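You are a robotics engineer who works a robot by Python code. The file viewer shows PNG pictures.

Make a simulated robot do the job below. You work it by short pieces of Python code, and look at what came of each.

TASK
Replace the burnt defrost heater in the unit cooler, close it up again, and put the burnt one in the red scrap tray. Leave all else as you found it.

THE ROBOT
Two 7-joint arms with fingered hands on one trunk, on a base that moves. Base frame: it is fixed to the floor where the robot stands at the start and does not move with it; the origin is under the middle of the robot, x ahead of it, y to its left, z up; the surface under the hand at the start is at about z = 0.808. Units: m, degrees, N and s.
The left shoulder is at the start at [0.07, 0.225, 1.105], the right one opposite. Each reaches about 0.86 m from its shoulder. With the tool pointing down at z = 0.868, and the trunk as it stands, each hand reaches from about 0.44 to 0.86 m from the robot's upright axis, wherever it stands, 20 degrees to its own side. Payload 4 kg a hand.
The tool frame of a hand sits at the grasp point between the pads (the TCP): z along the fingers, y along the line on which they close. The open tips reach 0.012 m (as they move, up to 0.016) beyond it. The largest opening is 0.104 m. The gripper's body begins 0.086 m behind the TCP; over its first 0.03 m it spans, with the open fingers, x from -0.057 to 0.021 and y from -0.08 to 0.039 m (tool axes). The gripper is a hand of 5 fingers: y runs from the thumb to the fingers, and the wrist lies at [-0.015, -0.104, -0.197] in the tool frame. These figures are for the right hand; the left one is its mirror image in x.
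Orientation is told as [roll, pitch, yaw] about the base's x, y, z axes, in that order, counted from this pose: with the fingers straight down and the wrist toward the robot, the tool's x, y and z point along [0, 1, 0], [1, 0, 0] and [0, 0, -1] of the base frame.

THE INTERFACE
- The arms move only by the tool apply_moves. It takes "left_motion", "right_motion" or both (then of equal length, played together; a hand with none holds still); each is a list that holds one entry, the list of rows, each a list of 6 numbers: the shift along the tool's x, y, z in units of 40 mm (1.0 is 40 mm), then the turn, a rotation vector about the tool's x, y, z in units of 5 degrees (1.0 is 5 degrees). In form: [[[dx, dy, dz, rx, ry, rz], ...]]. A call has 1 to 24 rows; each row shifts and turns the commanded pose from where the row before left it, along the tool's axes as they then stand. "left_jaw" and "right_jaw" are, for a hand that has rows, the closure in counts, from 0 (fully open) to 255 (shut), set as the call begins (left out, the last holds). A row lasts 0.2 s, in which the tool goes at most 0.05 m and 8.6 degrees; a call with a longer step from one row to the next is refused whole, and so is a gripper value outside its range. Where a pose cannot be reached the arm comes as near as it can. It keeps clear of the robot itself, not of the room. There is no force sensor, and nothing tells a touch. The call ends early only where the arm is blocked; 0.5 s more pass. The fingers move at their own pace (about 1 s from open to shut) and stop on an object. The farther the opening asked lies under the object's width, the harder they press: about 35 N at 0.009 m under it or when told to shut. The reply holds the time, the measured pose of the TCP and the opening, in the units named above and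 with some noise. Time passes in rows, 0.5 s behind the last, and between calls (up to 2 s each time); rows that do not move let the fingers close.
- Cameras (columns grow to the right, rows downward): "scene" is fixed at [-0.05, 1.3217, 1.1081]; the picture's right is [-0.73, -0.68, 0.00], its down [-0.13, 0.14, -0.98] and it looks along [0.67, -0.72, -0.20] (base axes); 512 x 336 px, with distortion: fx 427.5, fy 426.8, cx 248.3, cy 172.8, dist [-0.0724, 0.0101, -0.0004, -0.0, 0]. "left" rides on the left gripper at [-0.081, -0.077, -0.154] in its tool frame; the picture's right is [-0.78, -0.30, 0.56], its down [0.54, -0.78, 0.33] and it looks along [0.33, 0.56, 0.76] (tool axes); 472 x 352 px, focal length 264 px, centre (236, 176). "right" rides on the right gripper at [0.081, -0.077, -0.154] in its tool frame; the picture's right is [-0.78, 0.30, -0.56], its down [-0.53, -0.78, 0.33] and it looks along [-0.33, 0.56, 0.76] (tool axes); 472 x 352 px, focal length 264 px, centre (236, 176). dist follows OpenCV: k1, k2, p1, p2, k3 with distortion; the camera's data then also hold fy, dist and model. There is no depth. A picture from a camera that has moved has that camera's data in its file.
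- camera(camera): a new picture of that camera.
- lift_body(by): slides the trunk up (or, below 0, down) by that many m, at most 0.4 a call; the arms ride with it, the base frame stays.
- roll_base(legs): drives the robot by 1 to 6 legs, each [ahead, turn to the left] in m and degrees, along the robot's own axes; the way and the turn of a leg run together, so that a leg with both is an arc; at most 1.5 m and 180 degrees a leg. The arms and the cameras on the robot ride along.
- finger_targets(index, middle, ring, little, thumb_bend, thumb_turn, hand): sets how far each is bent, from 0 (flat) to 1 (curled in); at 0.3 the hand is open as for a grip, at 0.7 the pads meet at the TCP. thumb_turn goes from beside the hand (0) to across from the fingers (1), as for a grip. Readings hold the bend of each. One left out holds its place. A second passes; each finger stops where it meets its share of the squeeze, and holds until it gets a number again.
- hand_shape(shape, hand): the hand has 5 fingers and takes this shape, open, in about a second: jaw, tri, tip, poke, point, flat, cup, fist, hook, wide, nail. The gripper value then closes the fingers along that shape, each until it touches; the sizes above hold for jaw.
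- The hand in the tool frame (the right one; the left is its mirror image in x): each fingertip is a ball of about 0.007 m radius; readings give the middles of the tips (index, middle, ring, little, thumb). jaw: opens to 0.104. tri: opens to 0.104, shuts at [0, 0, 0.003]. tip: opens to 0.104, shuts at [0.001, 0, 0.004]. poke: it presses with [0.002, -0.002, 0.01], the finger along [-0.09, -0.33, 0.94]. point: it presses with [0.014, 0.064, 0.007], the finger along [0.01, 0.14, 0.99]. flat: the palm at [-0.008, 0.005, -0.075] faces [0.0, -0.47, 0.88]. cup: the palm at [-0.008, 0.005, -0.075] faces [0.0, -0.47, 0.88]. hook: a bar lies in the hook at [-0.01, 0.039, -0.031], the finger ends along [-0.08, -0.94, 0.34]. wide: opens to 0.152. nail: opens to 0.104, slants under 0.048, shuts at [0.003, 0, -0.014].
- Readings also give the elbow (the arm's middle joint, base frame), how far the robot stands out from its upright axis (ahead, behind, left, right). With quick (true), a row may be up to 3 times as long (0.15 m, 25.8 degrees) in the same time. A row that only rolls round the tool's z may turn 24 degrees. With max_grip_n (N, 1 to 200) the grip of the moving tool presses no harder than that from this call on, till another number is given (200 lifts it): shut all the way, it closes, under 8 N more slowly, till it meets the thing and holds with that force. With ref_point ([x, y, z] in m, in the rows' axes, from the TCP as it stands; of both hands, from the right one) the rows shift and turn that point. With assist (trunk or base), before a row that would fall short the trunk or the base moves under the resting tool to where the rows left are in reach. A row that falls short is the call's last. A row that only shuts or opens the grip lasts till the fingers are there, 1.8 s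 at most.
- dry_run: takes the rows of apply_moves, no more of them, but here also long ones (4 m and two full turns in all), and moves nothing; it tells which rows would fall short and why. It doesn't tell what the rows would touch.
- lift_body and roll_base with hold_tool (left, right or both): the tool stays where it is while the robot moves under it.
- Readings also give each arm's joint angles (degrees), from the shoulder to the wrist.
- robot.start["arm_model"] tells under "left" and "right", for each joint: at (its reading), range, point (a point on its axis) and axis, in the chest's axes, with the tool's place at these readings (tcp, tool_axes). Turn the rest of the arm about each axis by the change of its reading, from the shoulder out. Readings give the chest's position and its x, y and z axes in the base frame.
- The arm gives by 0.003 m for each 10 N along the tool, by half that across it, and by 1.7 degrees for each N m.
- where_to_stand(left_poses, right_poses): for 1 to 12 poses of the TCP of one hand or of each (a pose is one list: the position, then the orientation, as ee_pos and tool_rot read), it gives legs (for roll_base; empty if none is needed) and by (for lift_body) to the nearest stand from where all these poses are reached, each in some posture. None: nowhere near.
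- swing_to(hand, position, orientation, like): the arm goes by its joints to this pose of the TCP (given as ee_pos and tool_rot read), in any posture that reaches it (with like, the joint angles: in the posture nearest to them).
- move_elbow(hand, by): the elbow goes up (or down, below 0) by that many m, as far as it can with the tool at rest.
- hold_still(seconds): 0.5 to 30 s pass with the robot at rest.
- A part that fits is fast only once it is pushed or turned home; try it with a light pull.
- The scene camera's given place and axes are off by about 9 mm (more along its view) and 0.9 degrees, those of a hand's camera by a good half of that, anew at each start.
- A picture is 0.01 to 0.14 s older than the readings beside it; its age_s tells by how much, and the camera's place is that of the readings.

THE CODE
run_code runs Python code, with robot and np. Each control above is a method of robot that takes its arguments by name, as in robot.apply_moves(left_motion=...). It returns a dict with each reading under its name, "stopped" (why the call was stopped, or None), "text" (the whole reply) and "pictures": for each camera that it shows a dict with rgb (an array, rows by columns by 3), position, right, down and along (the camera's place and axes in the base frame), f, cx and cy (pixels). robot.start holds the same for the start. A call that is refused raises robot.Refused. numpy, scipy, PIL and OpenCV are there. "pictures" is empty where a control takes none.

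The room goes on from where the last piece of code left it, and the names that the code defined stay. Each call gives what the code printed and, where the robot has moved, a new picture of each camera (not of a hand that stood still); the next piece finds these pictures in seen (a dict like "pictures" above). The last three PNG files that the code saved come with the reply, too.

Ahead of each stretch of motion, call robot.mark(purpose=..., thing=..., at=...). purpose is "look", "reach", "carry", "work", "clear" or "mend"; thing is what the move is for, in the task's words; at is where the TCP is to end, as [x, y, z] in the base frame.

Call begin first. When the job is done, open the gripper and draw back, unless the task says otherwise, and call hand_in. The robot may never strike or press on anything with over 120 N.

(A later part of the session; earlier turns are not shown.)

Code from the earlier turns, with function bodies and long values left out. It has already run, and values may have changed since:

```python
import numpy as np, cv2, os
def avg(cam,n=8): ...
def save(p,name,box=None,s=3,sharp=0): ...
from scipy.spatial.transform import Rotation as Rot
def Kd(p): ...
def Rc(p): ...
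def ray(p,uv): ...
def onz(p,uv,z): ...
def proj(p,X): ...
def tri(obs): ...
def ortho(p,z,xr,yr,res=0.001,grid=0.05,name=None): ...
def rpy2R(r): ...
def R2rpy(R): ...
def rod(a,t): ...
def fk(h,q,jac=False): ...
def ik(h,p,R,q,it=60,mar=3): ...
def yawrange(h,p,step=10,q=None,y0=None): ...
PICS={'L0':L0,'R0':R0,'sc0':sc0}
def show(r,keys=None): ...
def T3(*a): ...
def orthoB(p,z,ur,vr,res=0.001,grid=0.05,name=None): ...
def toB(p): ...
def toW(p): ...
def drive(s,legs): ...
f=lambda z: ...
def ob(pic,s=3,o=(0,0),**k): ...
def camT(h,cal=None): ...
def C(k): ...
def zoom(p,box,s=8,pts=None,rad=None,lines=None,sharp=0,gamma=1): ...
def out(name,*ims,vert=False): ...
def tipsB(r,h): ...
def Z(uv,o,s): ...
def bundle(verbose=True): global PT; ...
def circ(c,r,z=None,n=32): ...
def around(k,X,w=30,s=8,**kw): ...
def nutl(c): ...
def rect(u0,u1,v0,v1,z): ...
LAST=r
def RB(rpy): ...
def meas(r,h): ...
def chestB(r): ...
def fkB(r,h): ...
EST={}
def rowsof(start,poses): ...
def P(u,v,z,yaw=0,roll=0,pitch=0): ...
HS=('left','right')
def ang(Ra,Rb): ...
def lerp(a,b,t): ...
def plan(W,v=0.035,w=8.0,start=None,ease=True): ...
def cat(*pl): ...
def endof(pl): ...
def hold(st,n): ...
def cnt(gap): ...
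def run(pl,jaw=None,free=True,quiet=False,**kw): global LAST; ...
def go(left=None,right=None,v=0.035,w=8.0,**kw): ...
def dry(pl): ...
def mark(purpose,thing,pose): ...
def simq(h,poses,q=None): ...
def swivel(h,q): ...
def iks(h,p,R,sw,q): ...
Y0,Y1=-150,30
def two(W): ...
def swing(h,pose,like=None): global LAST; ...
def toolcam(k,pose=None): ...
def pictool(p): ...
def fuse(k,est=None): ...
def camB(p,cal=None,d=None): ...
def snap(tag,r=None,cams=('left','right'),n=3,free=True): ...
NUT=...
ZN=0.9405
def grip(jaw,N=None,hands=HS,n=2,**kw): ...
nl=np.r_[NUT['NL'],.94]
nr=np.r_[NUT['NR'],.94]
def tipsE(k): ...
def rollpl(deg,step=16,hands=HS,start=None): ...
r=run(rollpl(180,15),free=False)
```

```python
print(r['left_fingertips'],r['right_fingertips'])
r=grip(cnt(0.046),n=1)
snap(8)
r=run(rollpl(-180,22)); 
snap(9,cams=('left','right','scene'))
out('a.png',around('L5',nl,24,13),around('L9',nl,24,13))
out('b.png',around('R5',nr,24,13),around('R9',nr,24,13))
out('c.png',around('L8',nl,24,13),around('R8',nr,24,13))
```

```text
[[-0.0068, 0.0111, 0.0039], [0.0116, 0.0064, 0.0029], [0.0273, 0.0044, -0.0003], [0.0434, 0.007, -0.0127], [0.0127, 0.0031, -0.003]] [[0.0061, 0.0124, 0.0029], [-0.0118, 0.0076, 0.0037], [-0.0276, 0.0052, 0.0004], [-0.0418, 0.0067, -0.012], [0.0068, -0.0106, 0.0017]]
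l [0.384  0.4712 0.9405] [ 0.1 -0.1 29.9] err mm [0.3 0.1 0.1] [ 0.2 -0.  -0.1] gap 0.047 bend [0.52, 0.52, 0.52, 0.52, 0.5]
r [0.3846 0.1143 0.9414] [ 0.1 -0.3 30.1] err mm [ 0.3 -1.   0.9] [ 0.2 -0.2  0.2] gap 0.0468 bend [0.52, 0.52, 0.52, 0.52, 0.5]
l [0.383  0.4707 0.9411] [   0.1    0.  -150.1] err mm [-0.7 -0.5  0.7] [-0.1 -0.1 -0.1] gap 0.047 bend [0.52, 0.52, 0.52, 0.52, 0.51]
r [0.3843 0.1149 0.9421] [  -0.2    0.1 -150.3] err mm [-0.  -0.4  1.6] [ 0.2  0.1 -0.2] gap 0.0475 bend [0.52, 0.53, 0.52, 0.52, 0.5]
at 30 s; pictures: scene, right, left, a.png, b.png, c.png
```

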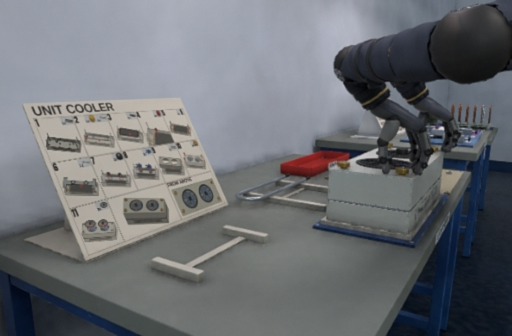

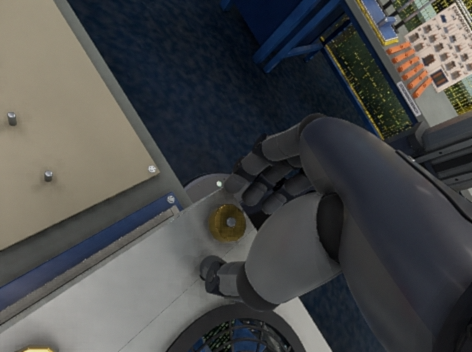

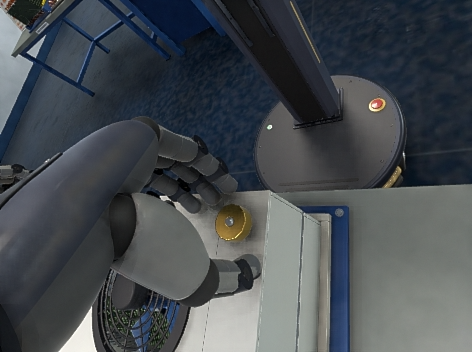

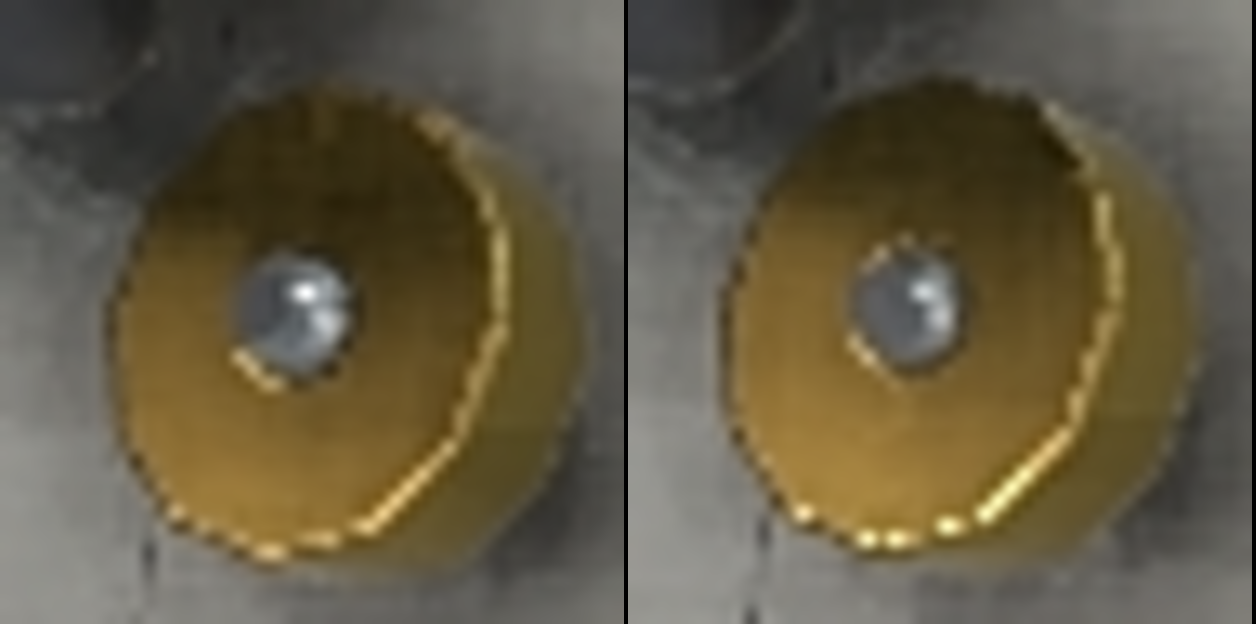

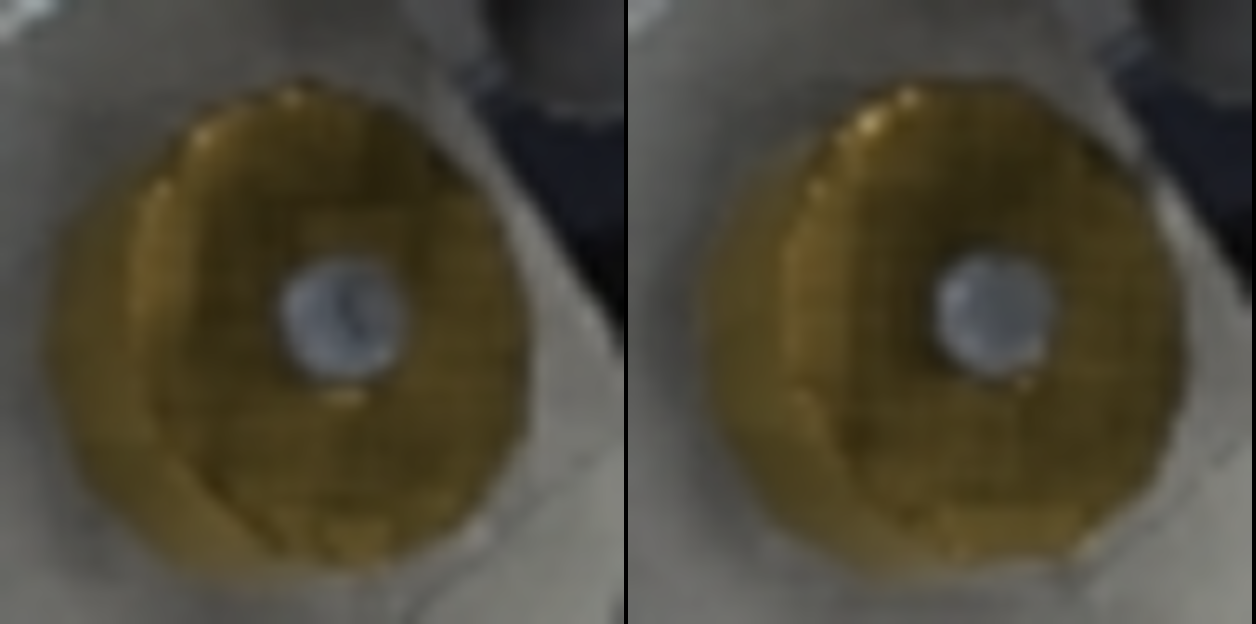

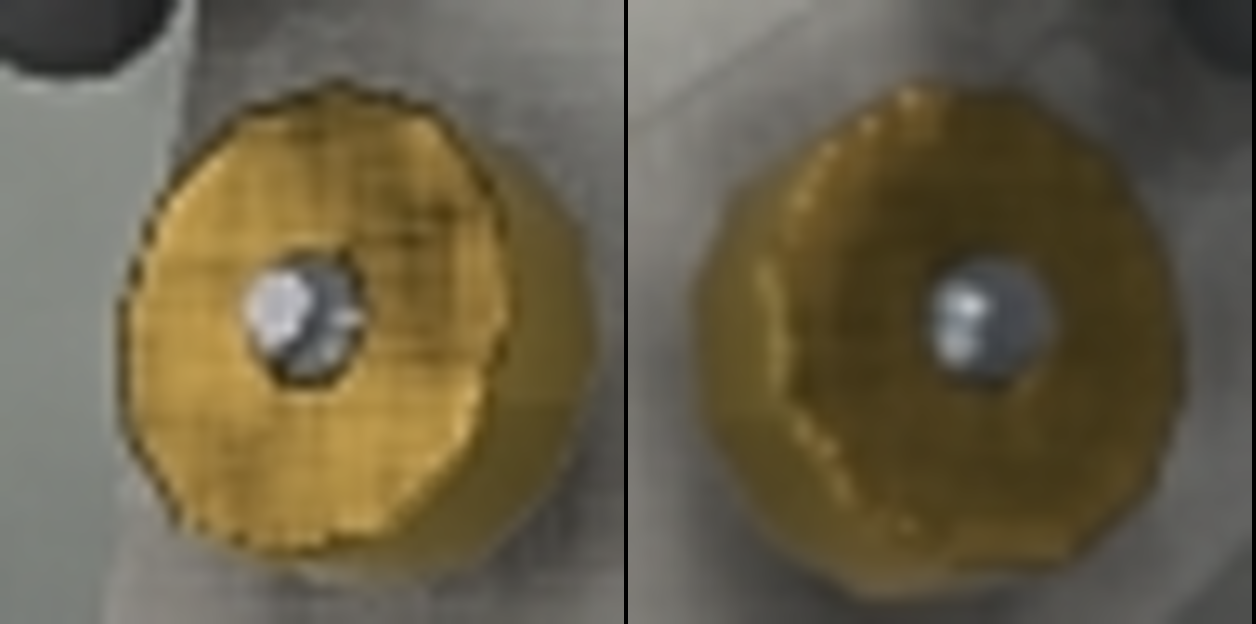

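```python
def tips(r):
    for h in HS: print('  ',h[0],'tips mm',np.round(np.array(r[h+'_fingertips'])[[0,1,4]]*1000,1).tolist())
r=grip(cnt(0.017),20,n=1); tips(r); snap(10,free=False)
r=run(rollpl(180,15),free=False); tips(r); snap(11,free=False)
out('a.png',around('L10',nl,28,11),around('L11',nl,28,11))
out('b.png',around('R10',nr,28,11),around('R11',nr,28,11))
```

```text
l [0.384  0.4718 0.9406] [   0.    0. -150.] err mm [0.5 0.8 0. ] [0. 0. 0.] gap 0.0198 bend [0.66, 0.65, 0.64, 0.64, 0.62]
r [0.3853 0.1165 0.941 ] [  -0.3    0.2 -150. ] err mm [1.  1.3 0.1] [0.3 0.  0.1] gap 0.0194 bend [0.65, 0.64, 0.64, 0.64, 0.62]
   l tips mm [[-6.7, 13.9, 3.0], [11.1, 13.6, 3.3], [-0.3, -12.3, 1.6]]
   r tips mm [[6.3, 14.1, 3.4], [-11.1, 14.5, 3.2], [-0.1, -14.2, 2.3]]
l [0.383  0.4729 0.9432] [ 0.  -0.1 30.1] err mm [-0.5  1.9  2.6] [ 0.1 -0.1  0.1] gap 0.0055 bend [0.65, 0.68, 0.71, 0.71, 0.68]
r [0.3844 0.117  0.9431] [ 0.  -0.2 30.1] err mm [0.1 1.8 2.2] [ 0.  -0.1  0.2] gap 0.0154 bend [0.66, 0.65, 0.69, 0.69, 0.63]
   l tips mm [[-7.0, 12.9, 6.0], [11.0, 8.8, 3.9], [0.5, -16.4, 4.3]]
   r tips mm [[6.4, 13.3, 4.1], [-11.0, 13.6, 4.7], [0.7, -17.4, 3.0]]
at 35 s; pictures: scene, right, left, a.png, b.png
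```

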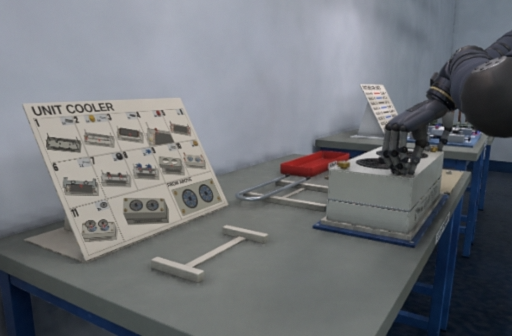

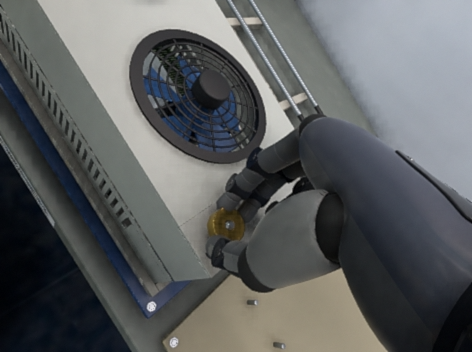

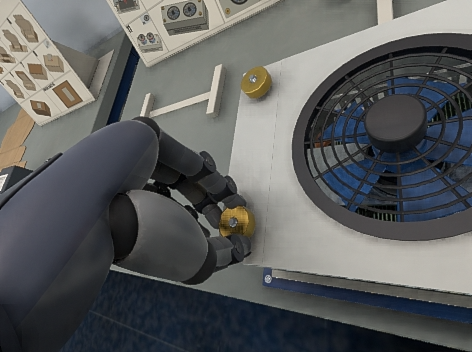

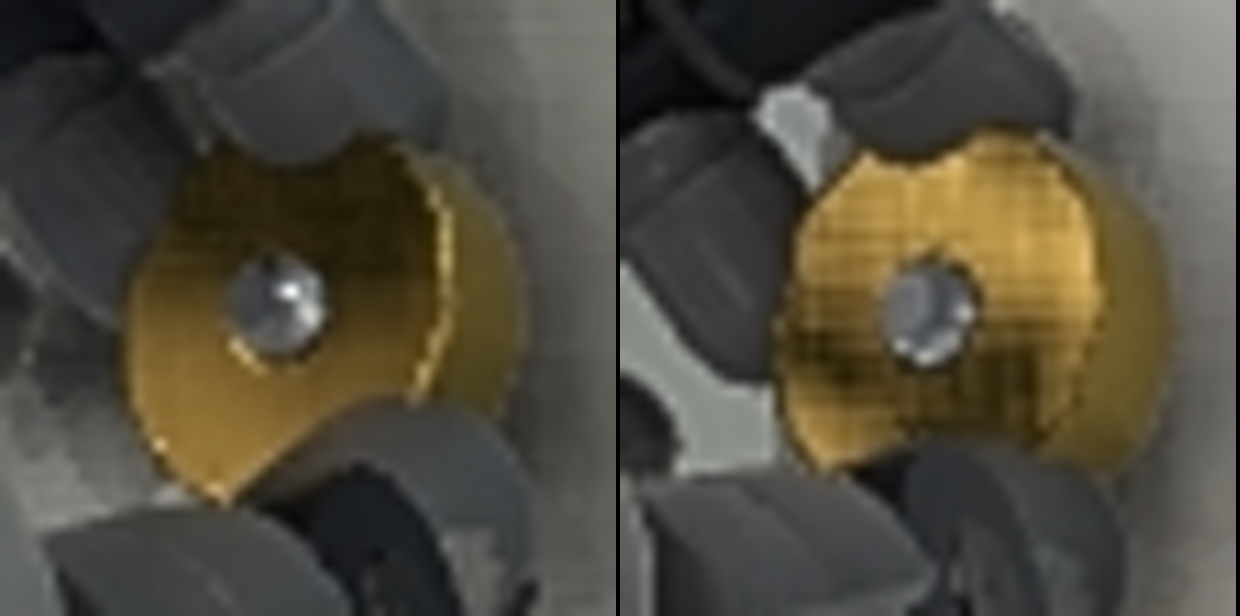

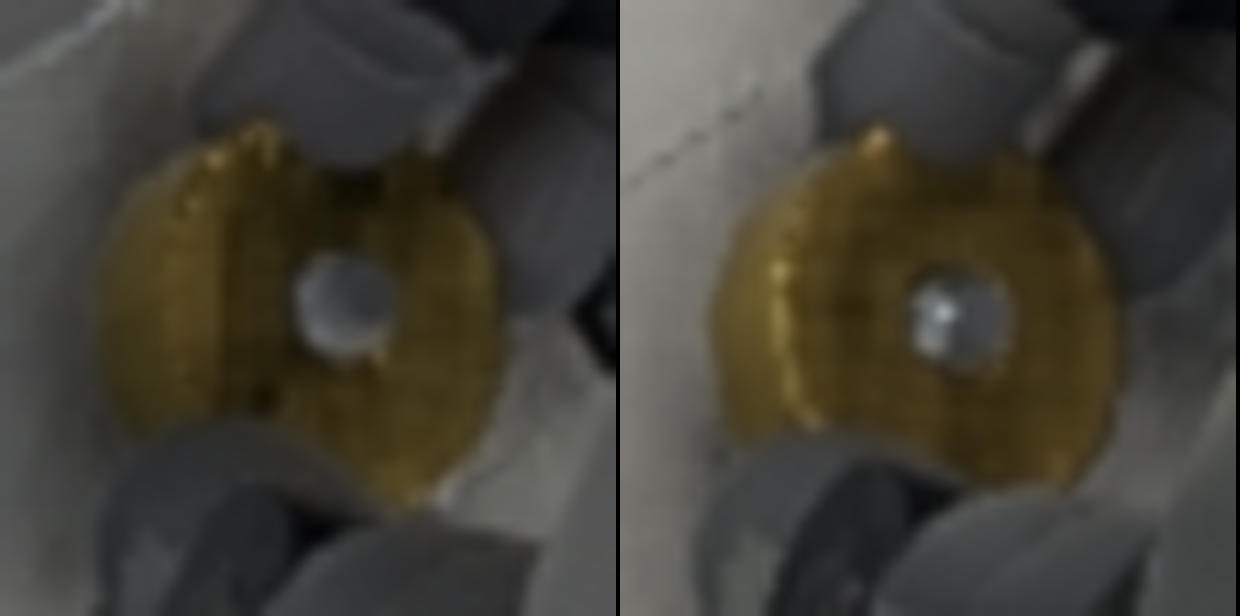

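```python
r=grip(cnt(0.044),n=1)
r=run(rollpl(-180,22)); 
snap(12,cams=('left','right','scene'))
out('a.png',around('L5',nl,24,10),around('L9',nl,24,10),around('L12',nl,24,10))
out('b.png',around('R5',nr,24,10),around('R9',nr,24,10),around('R12',nr,24,10))
out('c.png',around('sc0',nl,14,16,gamma=.7),around('sc9',nl,14,16,gamma=.7),around('sc12',nl,14,16,gamma=.7))
```

```text
l [0.3834 0.4709 0.9408] [ 0.1 -0.2 29.9] err mm [-0.2 -0.1  0.2] [ 0.2 -0.1 -0.1] gap 0.0414 bend [0.53, 0.53, 0.53, 0.53, 0.54]
r [0.3854 0.1156 0.9418] [ 0.1 -0.1 30. ] err mm [1.1 0.4 0.9] [0.1 0.  0.1] gap 0.0425 bend [0.53, 0.53, 0.53, 0.53, 0.55]
l [0.3831 0.4707 0.9409] [   0.2    0.1 -150.1] err mm [-0.4 -0.3  0.3] [-0.1 -0.2 -0.1] gap 0.0419 bend [0.53, 0.53, 0.53, 0.53, 0.54]
r [0.3854 0.116  0.9415] [   0.1    0.  -150.1] err mm [1.1 0.8 0.6] [-0.1 -0.   0. ] gap 0.0427 bend [0.53, 0.53, 0.53, 0.53, 0.55]
at 39 s; pictures: scene, right, left, a.png, b.png, c.png
```

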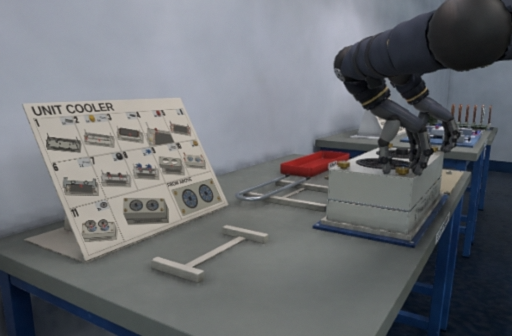

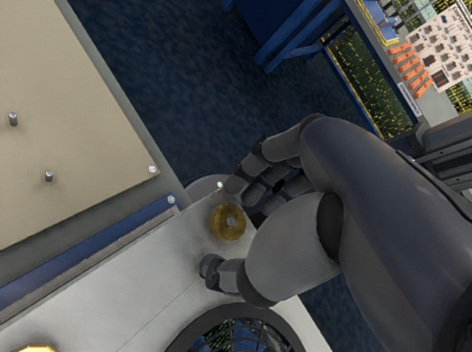

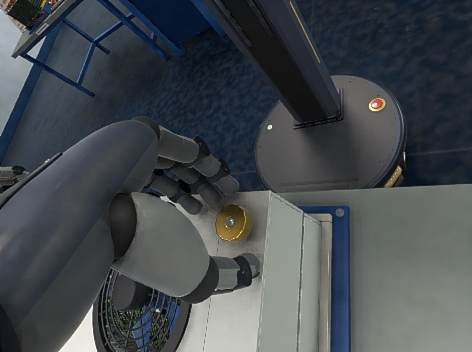

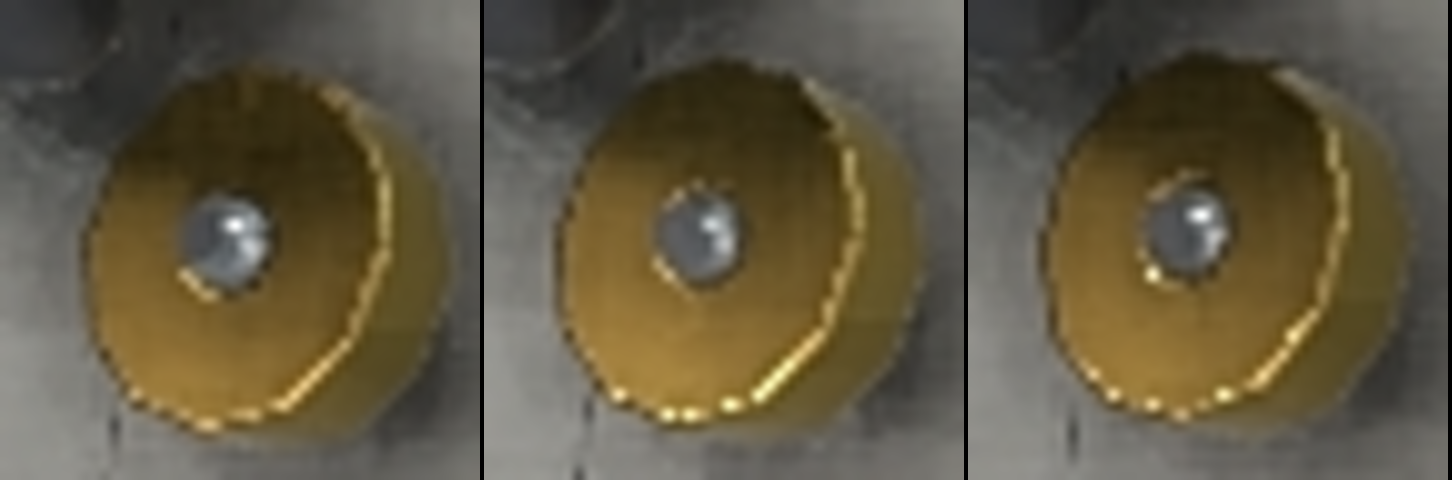

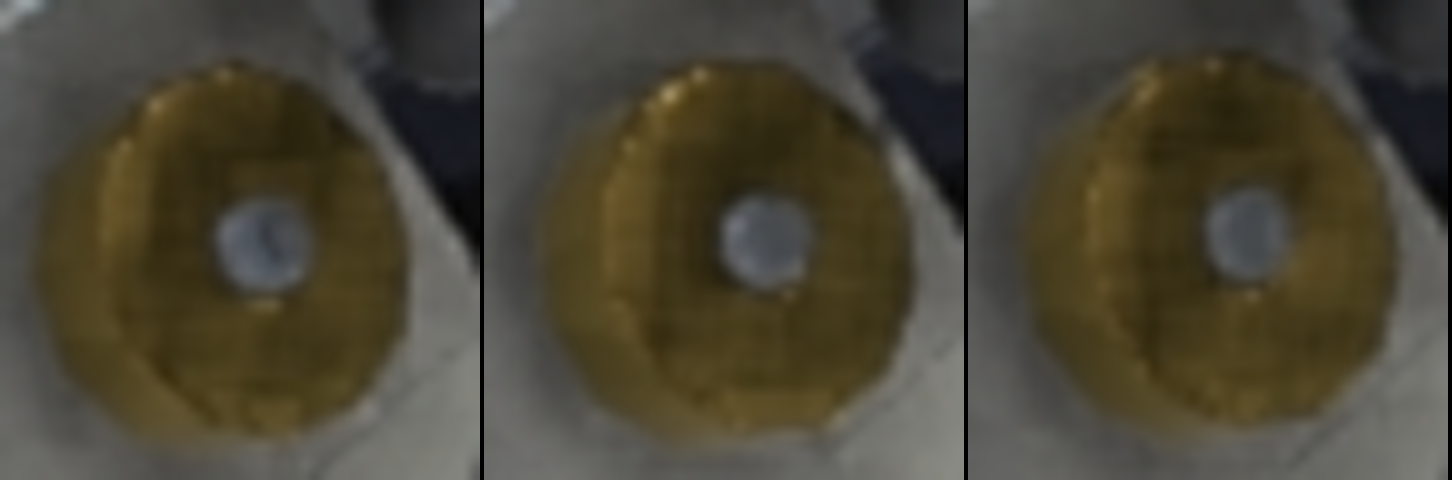

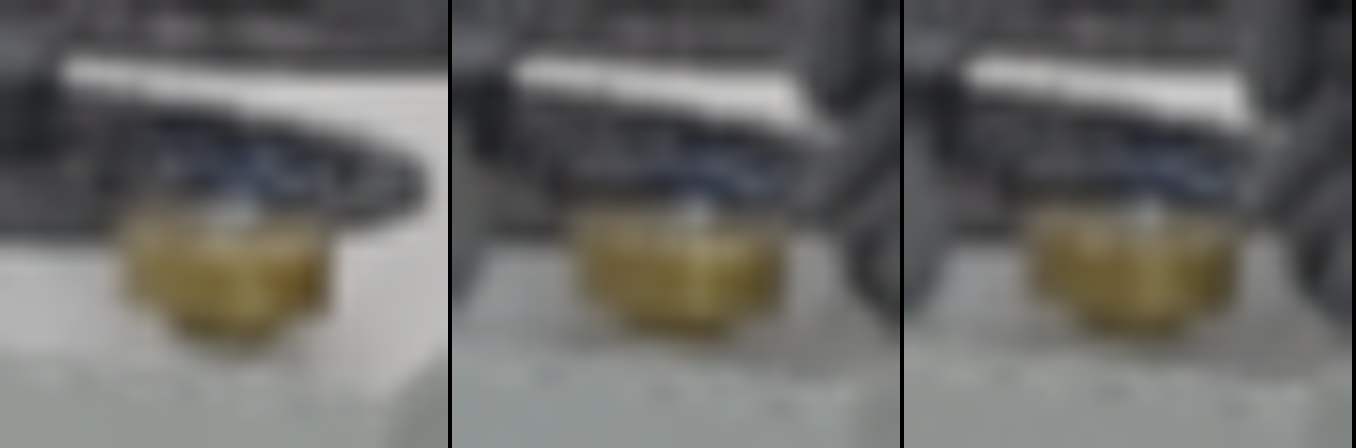

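```python
def ycent(k,X,w=10):
    p=C(k); uv=proj(p,X)[0].astype(int); im=p['rgb'][uv[1]-w:uv[1]+w,uv[0]-w:uv[0]+w].astype(float)
    m=np.clip((im[...,0]+im[...,1])/2-im[...,2]-8,0,25); Y,X_=np.mgrid[uv[1]-w:uv[1]+w,uv[0]-w:uv[0]+w]
    return np.round([(m*X_).sum()/m.sum(),(m*Y).sum()/m.sum(),m.sum()],2)
for k in ('sc0','sc1','sc9','sc12'): print(k,ycent(k,nl-[0,0,.004]),ycent(k,PT['nFL']-[0,0,.005],8))
def shifted(d,hands=HS,start=None):
    start=start or EST
    return {h:(start[h][0]+np.array(d[h] if isinstance(d,dict) else d,float),start[h][1]) for h in hands}
r=grip(cnt(0.017),12,n=1); tips(r); snap(13,cams=('left','right','scene'),free=False)
r=go(**shifted([0,0,.004]),v=.002,free=False); tips(r); snap(14,cams=('left','right','scene'),free=False)
out('a.png',around('L13',nl,28,11),around('L14',nl,28,11))
out('b.png',around('R13',nr,28,11),around('R14',nr,28,11))
out('c.png',around('sc13',nl,16,16,gamma=.7),around('sc14',nl,16,16,gamma=.7))
```

```text
sc0 [ 401.64  170.96 1909.  ] [ 342.03  160.56 3838.  ]
sc1 [ 401.64  170.95 1993.  ] [ 342.04  160.65 3866.5 ]
sc9 [ 401.61  170.82 1713.  ] [ 341.93  160.54 3859.5 ]
sc12 [ 401.64  170.72 1582.  ] [ 341.91  160.51 3816.5 ]
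l [0.3833 0.4725 0.9399] [   0.1    0.1 -150. ] err mm [-0.2  1.5 -0.8] [ 0.  -0.1  0. ] gap 0.0177 bend [0.65, 0.64, 0.68, 0.67, 0.63]
r [0.3857 0.1152 0.9419] [   0.     0.2 -149.8] err mm [ 1.2 -0.2  0.8] [ 0.1 -0.1  0.3] gap 0.0158 bend [0.65, 0.64, 0.68, 0.67, 0.64]
   l tips mm [[-5.3, 14.7, 3.8], [10.7, 15.0, 4.1], [-0.1, -14.8, 2.1]]
   r tips mm [[6.5, 13.9, 4.2], [-11.4, 14.8, 2.6], [0.7, -14.9, 1.5]]
l [0.3844 0.4717 0.9427] [   0.1    0.2 -150. ] err mm [ 1.   0.8 -2. ] [ 0.1 -0.2  0. ] gap 0.0162 bend [0.64, 0.64, 0.69, 0.68, 0.63]
r [0.3839 0.1146 0.9447] [   0.     0.2 -149.8] err mm [-0.7 -0.8 -0.4] [ 0.1 -0.1  0.3] gap 0.0139 bend [0.64, 0.65, 0.69, 0.69, 0.65]
   l tips mm [[-5.8, 14.2, 5.5], [10.7, 15.0, 4.1], [0.4, -16.7, 2.5]]
   r tips mm [[6.5, 13.9, 4.2], [-11.4, 14.8, 2.6], [1.1, -16.2, 3.5]]
at 42 s; pictures: scene, right, left, a.png, b.png, c.png
```

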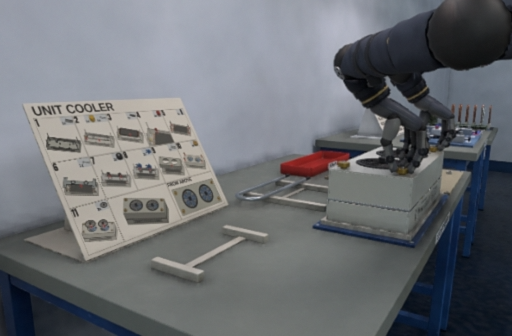

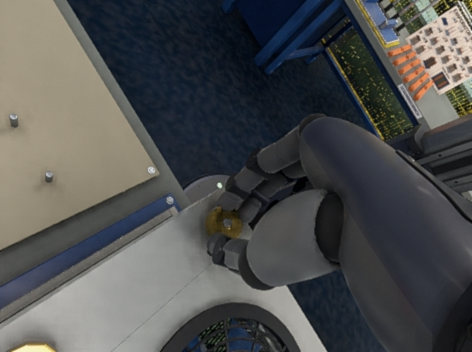

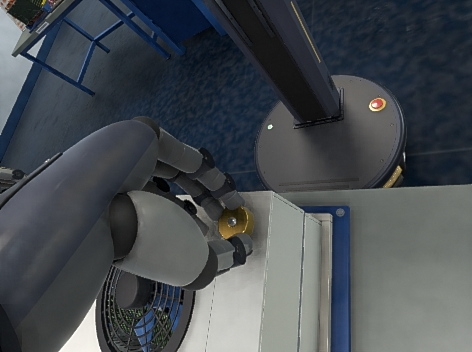

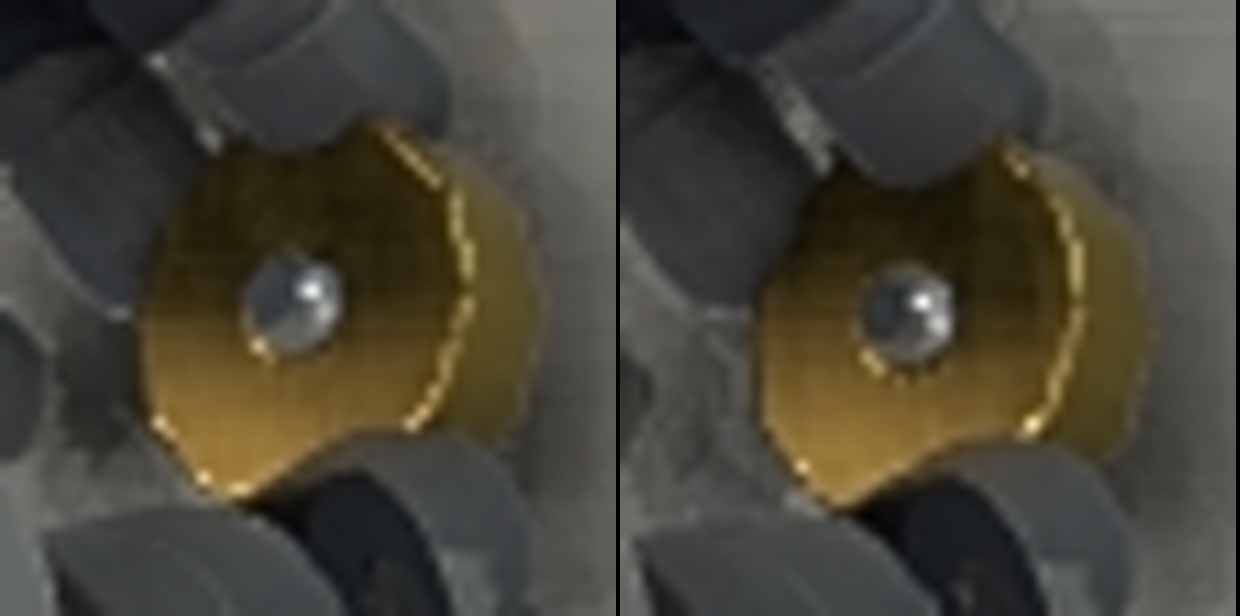

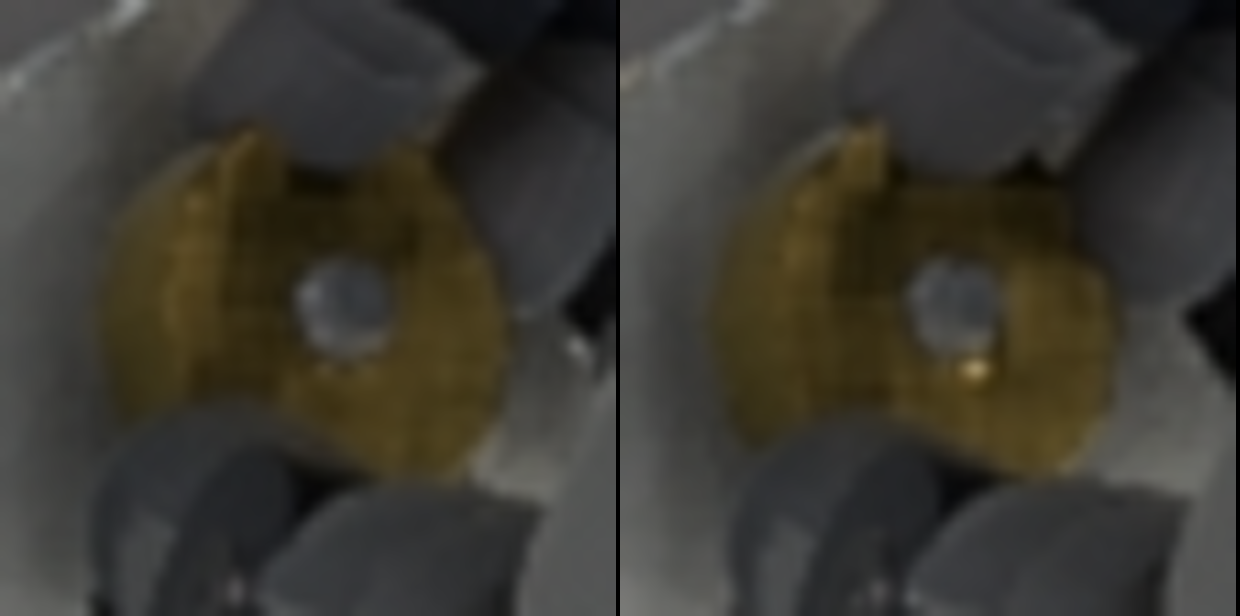

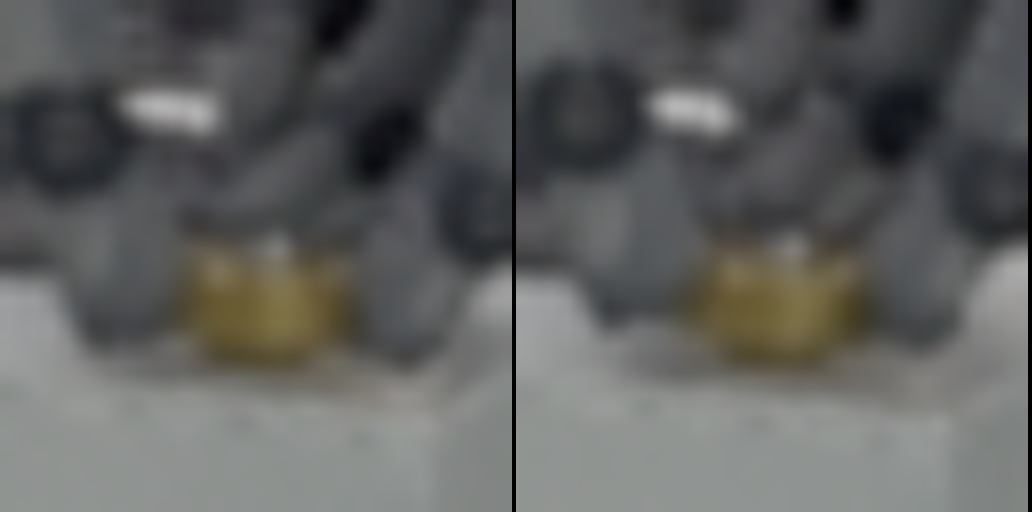

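```python
mark('work','near thumb nuts: unscrew',P(*NUT['NR'],ZN))
r=run(rollpl(180,18),free=False); tips(r); snap(15,cams=('left','right','scene'),free=False)
out('a.png',around('L15',nl,28,11),around('R15',nr,28,11))
```

```text
l [0.384  0.4717 0.9447] [ 0.1 -0.1 30. ] err mm [0.6 0.7 0. ] [0.2 0.  0. ] gap 0.0158 bend [0.64, 0.64, 0.69, 0.68, 0.63]
r [0.3836 0.1156 0.9472] [ 0.  -0.1 30. ] err mm [-1.   0.1  2.1] [ 0.  -0.   0.1] gap 0.0154 bend [0.64, 0.64, 0.69, 0.69, 0.64]
   l tips mm [[-6.2, 15.4, 3.4], [10.7, 15.0, 4.1], [1.0, -17.7, 3.6]]
   r tips mm [[6.5, 13.9, 4.2], [-11.4, 14.8, 2.6], [0.8, -18.2, 3.2]]
at 45 s; pictures: scene, right, left, a.png
```

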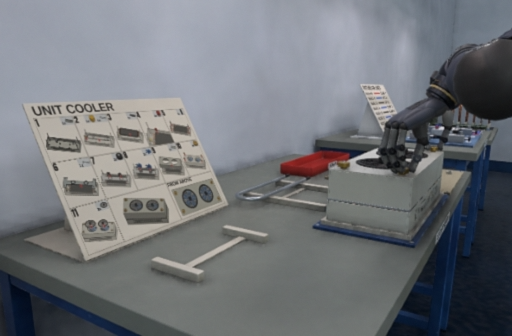

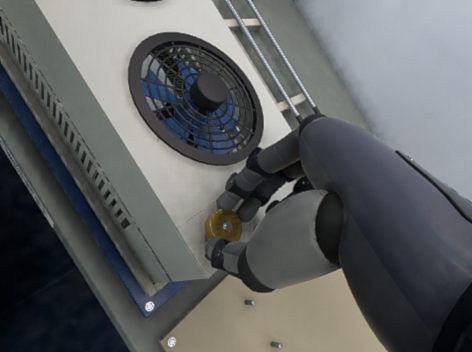

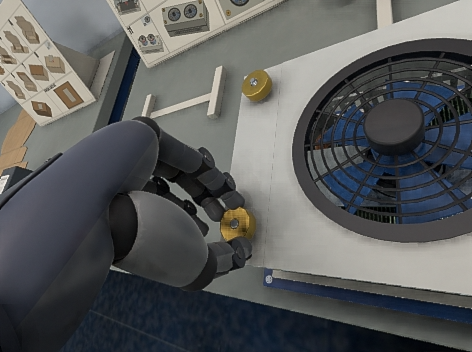

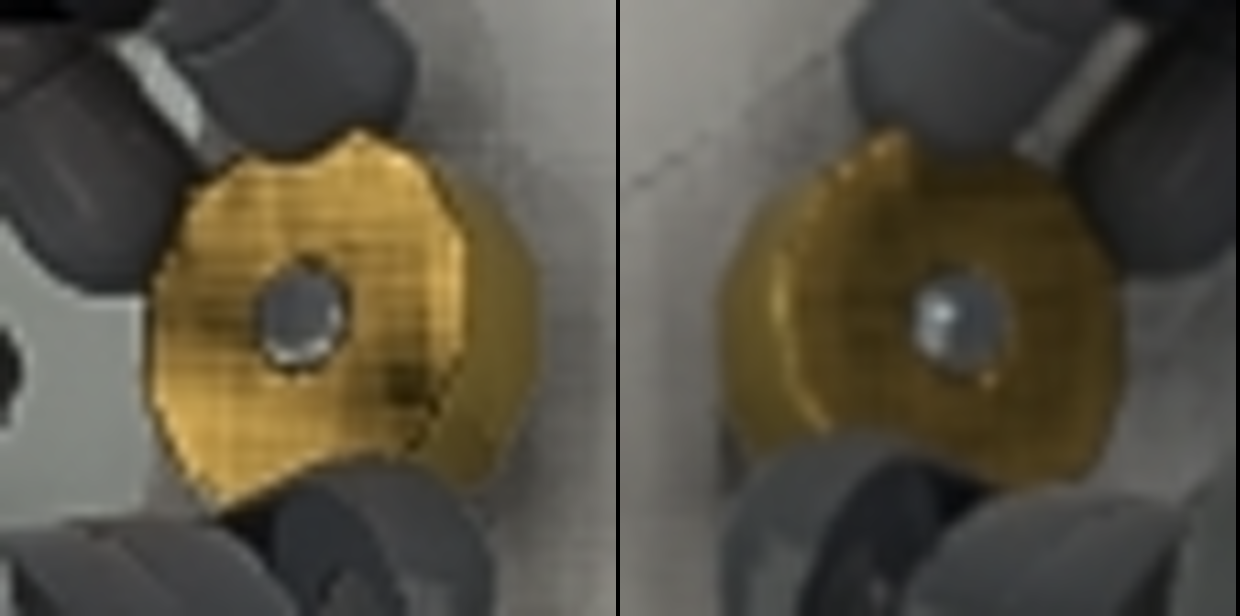

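```python
r=go(**shifted([0,0,.003]),v=.002,free=False); tips(r); snap(16,cams=('left','right','scene'),free=False)
out('a.png',around('L15',nl,28,11),around('L16',nl,28,11))
out('b.png',around('R15',nr,28,11),around('R16',nr,28,11))
out('c.png',around('sc15',nl,16,16,gamma=.7),around('sc16',nl,16,16,gamma=.7))
```

```text
l [0.3842 0.4721 0.9459] [ 0.2 -0.1 29.9] err mm [ 0.8  1.1 -1.8] [ 0.3  0.1 -0.1] gap 0.0157 bend [0.64, 0.64, 0.69, 0.68, 0.63]
r [0.3837 0.1164 0.9486] [ 0.  -0.1 29.9] err mm [-0.8  1.   0.5] [ 0. -0.  0.] gap 0.0153 bend [0.64, 0.64, 0.69, 0.69, 0.64]
   l tips mm [[-6.2, 15.4, 3.4], [10.7, 15.0, 4.1], [1.0, -17.7, 3.6]]
   r tips mm [[6.5, 13.9, 4.2], [-11.6, 14.6, 4.6], [-0.8, -17.4, 3.3]]
at 46 s; pictures: scene, a.png, b.png, c.png
```

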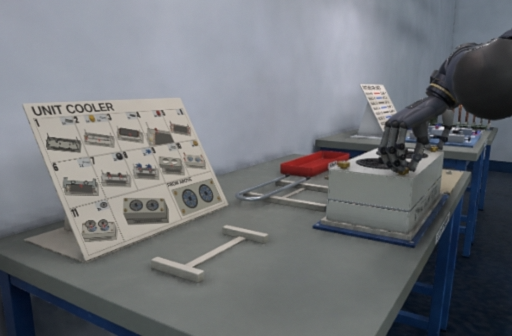

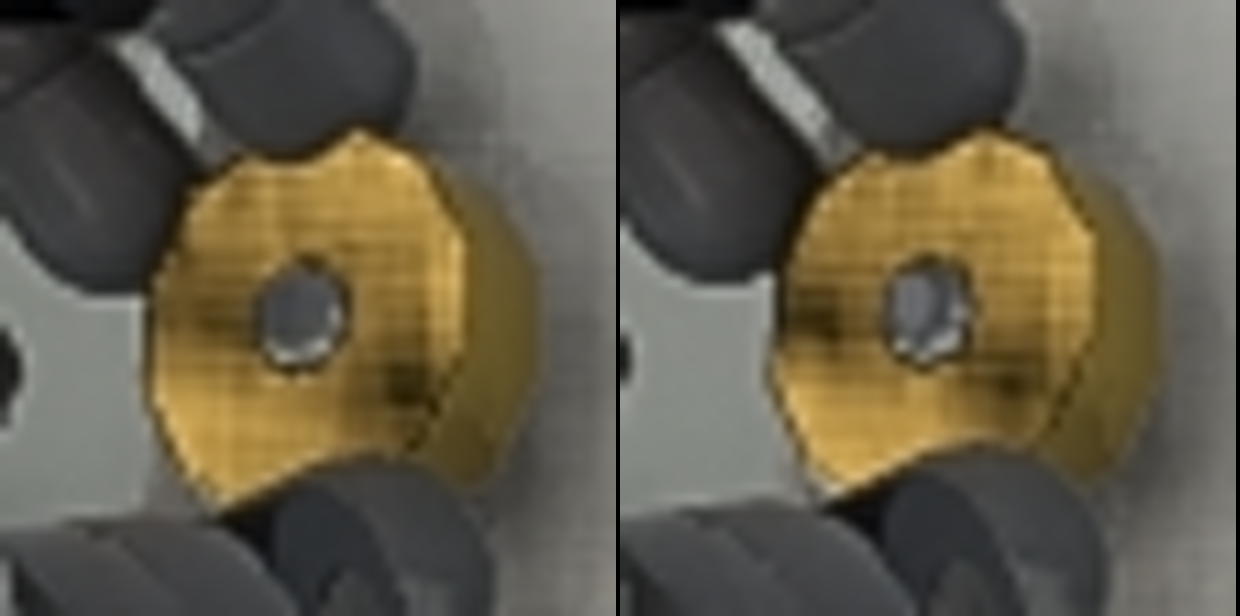

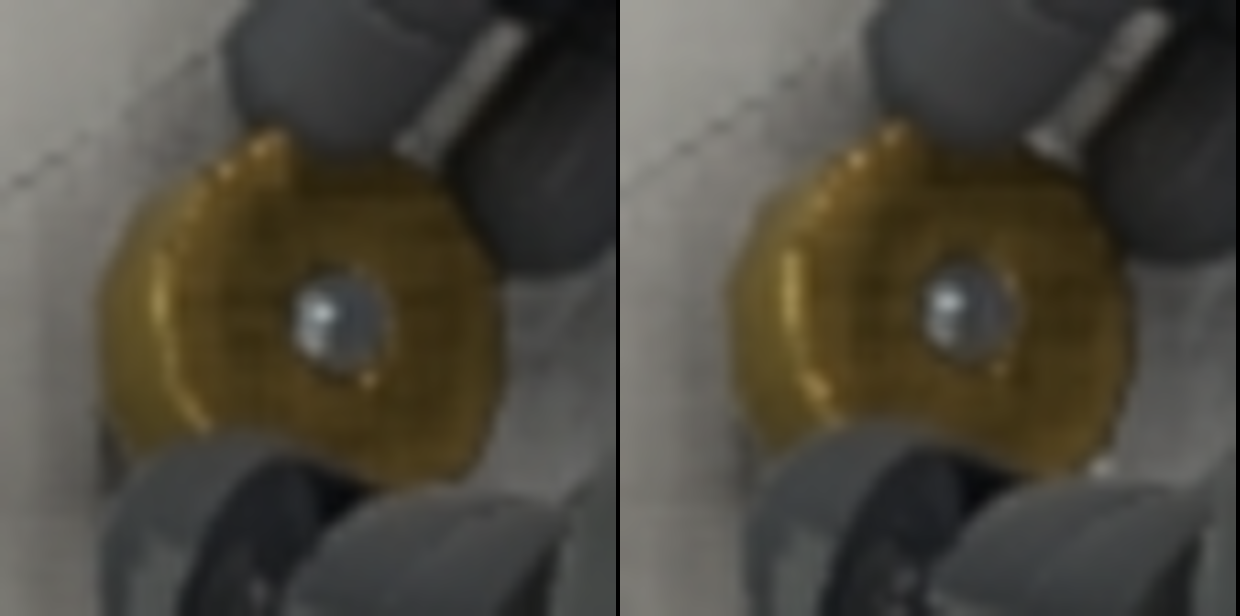

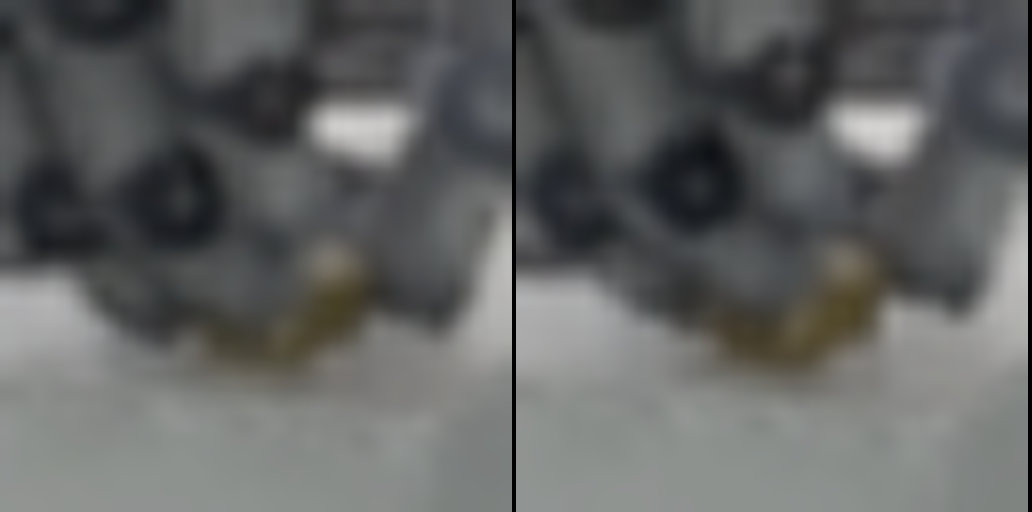

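```python
CUR={'left':'NL','right':'NR'}
def at(z,yaw,hands=HS): return {h:P(*NUT[CUR[h]],z[h] if isinstance(z,dict) else z,yaw) for h in hands}
def back(z,yaw=Y0,hands=HS,gap=0.044):
    st={h:EST[h] for h in hands}; cur=R2rpy(st[hands[0]][1])[2]
    pl=hold(st,1); tg=at(z,cur,hands); pl=cat(pl,{h:[tg[h]] for h in hands})
    d=(yaw-cur); pl=cat(pl,rollpl(d,23,hands,endof(pl)))
    return run(pl,jaw=cnt(gap),quiet=True)
def stroke(deg=180,pull=0.0,N=12,step=20,hands=HS,gap=0.017):
    st={h:EST[h] for h in hands}; pl=hold(st,1)
    if pull: pl=cat(pl,{h:[p] for h,p in shifted([0,0,pull],hands).items()})
    pl=cat(pl,rollpl(deg,step,hands,endof(pl)))
    return run(pl,jaw=cnt(gap),max_grip_n=N,free=False)
NS=3; ims=[];imr=[]
for i in range(3):
    back(.9415); k='u%d'%NS; snap(k,cams=('left','right','scene')); print(NS,LAST['t'],ycent('sc'+k,nl-[0,0,.004]),ycent('sc'+k,PT['nFL']-[0,0,.005],8))
    ims.append(around('L'+k,nl,24,10)); imr.append(around('R'+k,nr,24,10))
    if i<2: stroke(); NS+=1; tips(LAST)
out('a.png',*ims);out('b.png',*imr)
out('c.png',*[around(k,nl,14,12,gamma=.7) for k in ('sc9','scu3','scu4','scu5')])
```

```text
3 49.6 [ 401.48  170.47 1656.  ] [ 341.92  160.51 3834.  ]
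l [0.3834 0.473  0.942 ] [-0.1 -0.1 30.1] err mm [0.  1.6 0.2] [-0.  -0.2  0.1] gap 0.0162 bend [0.63, 0.64, 0.68, 0.68, 0.64]
r [0.3829 0.1169 0.9427] [ 0.1  0.  30.4] err mm [-1.1  1.8  0.7] [0.1 0.  0.4] gap 0.0131 bend [0.64, 0.65, 0.69, 0.69, 0.65]
   l tips mm [[-6.5, 16.7, 3.9], [11.5, 14.1, 3.5], [0.0, -17.2, 2.9]]
   r tips mm [[6.3, 14.2, 4.6], [-11.7, 13.5, 2.5], [2.4, -15.4, 3.4]]
4 57.1 [ 401.23  170.25 1614.  ] [ 341.92  160.51 3822.  ]
l [0.3829 0.472  0.942 ] [-0.1 -0.3 30.4] err mm [-0.5  0.6  0.7] [ 0.1 -0.4  0.4] gap 0.0142 bend [0.64, 0.65, 0.7, 0.7, 0.65]
r [0.3829 0.1174 0.9441] [ 0.2 -0.7 30.5] err mm [-1.2  2.3  2.5] [ 0.5 -0.5  0.5] gap 0.0122 bend [0.66, 0.65, 0.7, 0.7, 0.64]
   l tips mm [[-6.0, 15.6, 4.2], [11.3, 14.0, 4.0], [1.0, -18.2, 2.7]]
   r tips mm [[5.5, 12.4, 4.7], [-10.9, 13.0, 4.2], [1.5, -16.4, 3.3]]
5 65.4 [ 401.48  170.16 1715.5 ] [ 341.93  160.52 3832.  ]
at 65 s; pictures: scene, right, left, a.png, b.png, c.png
```

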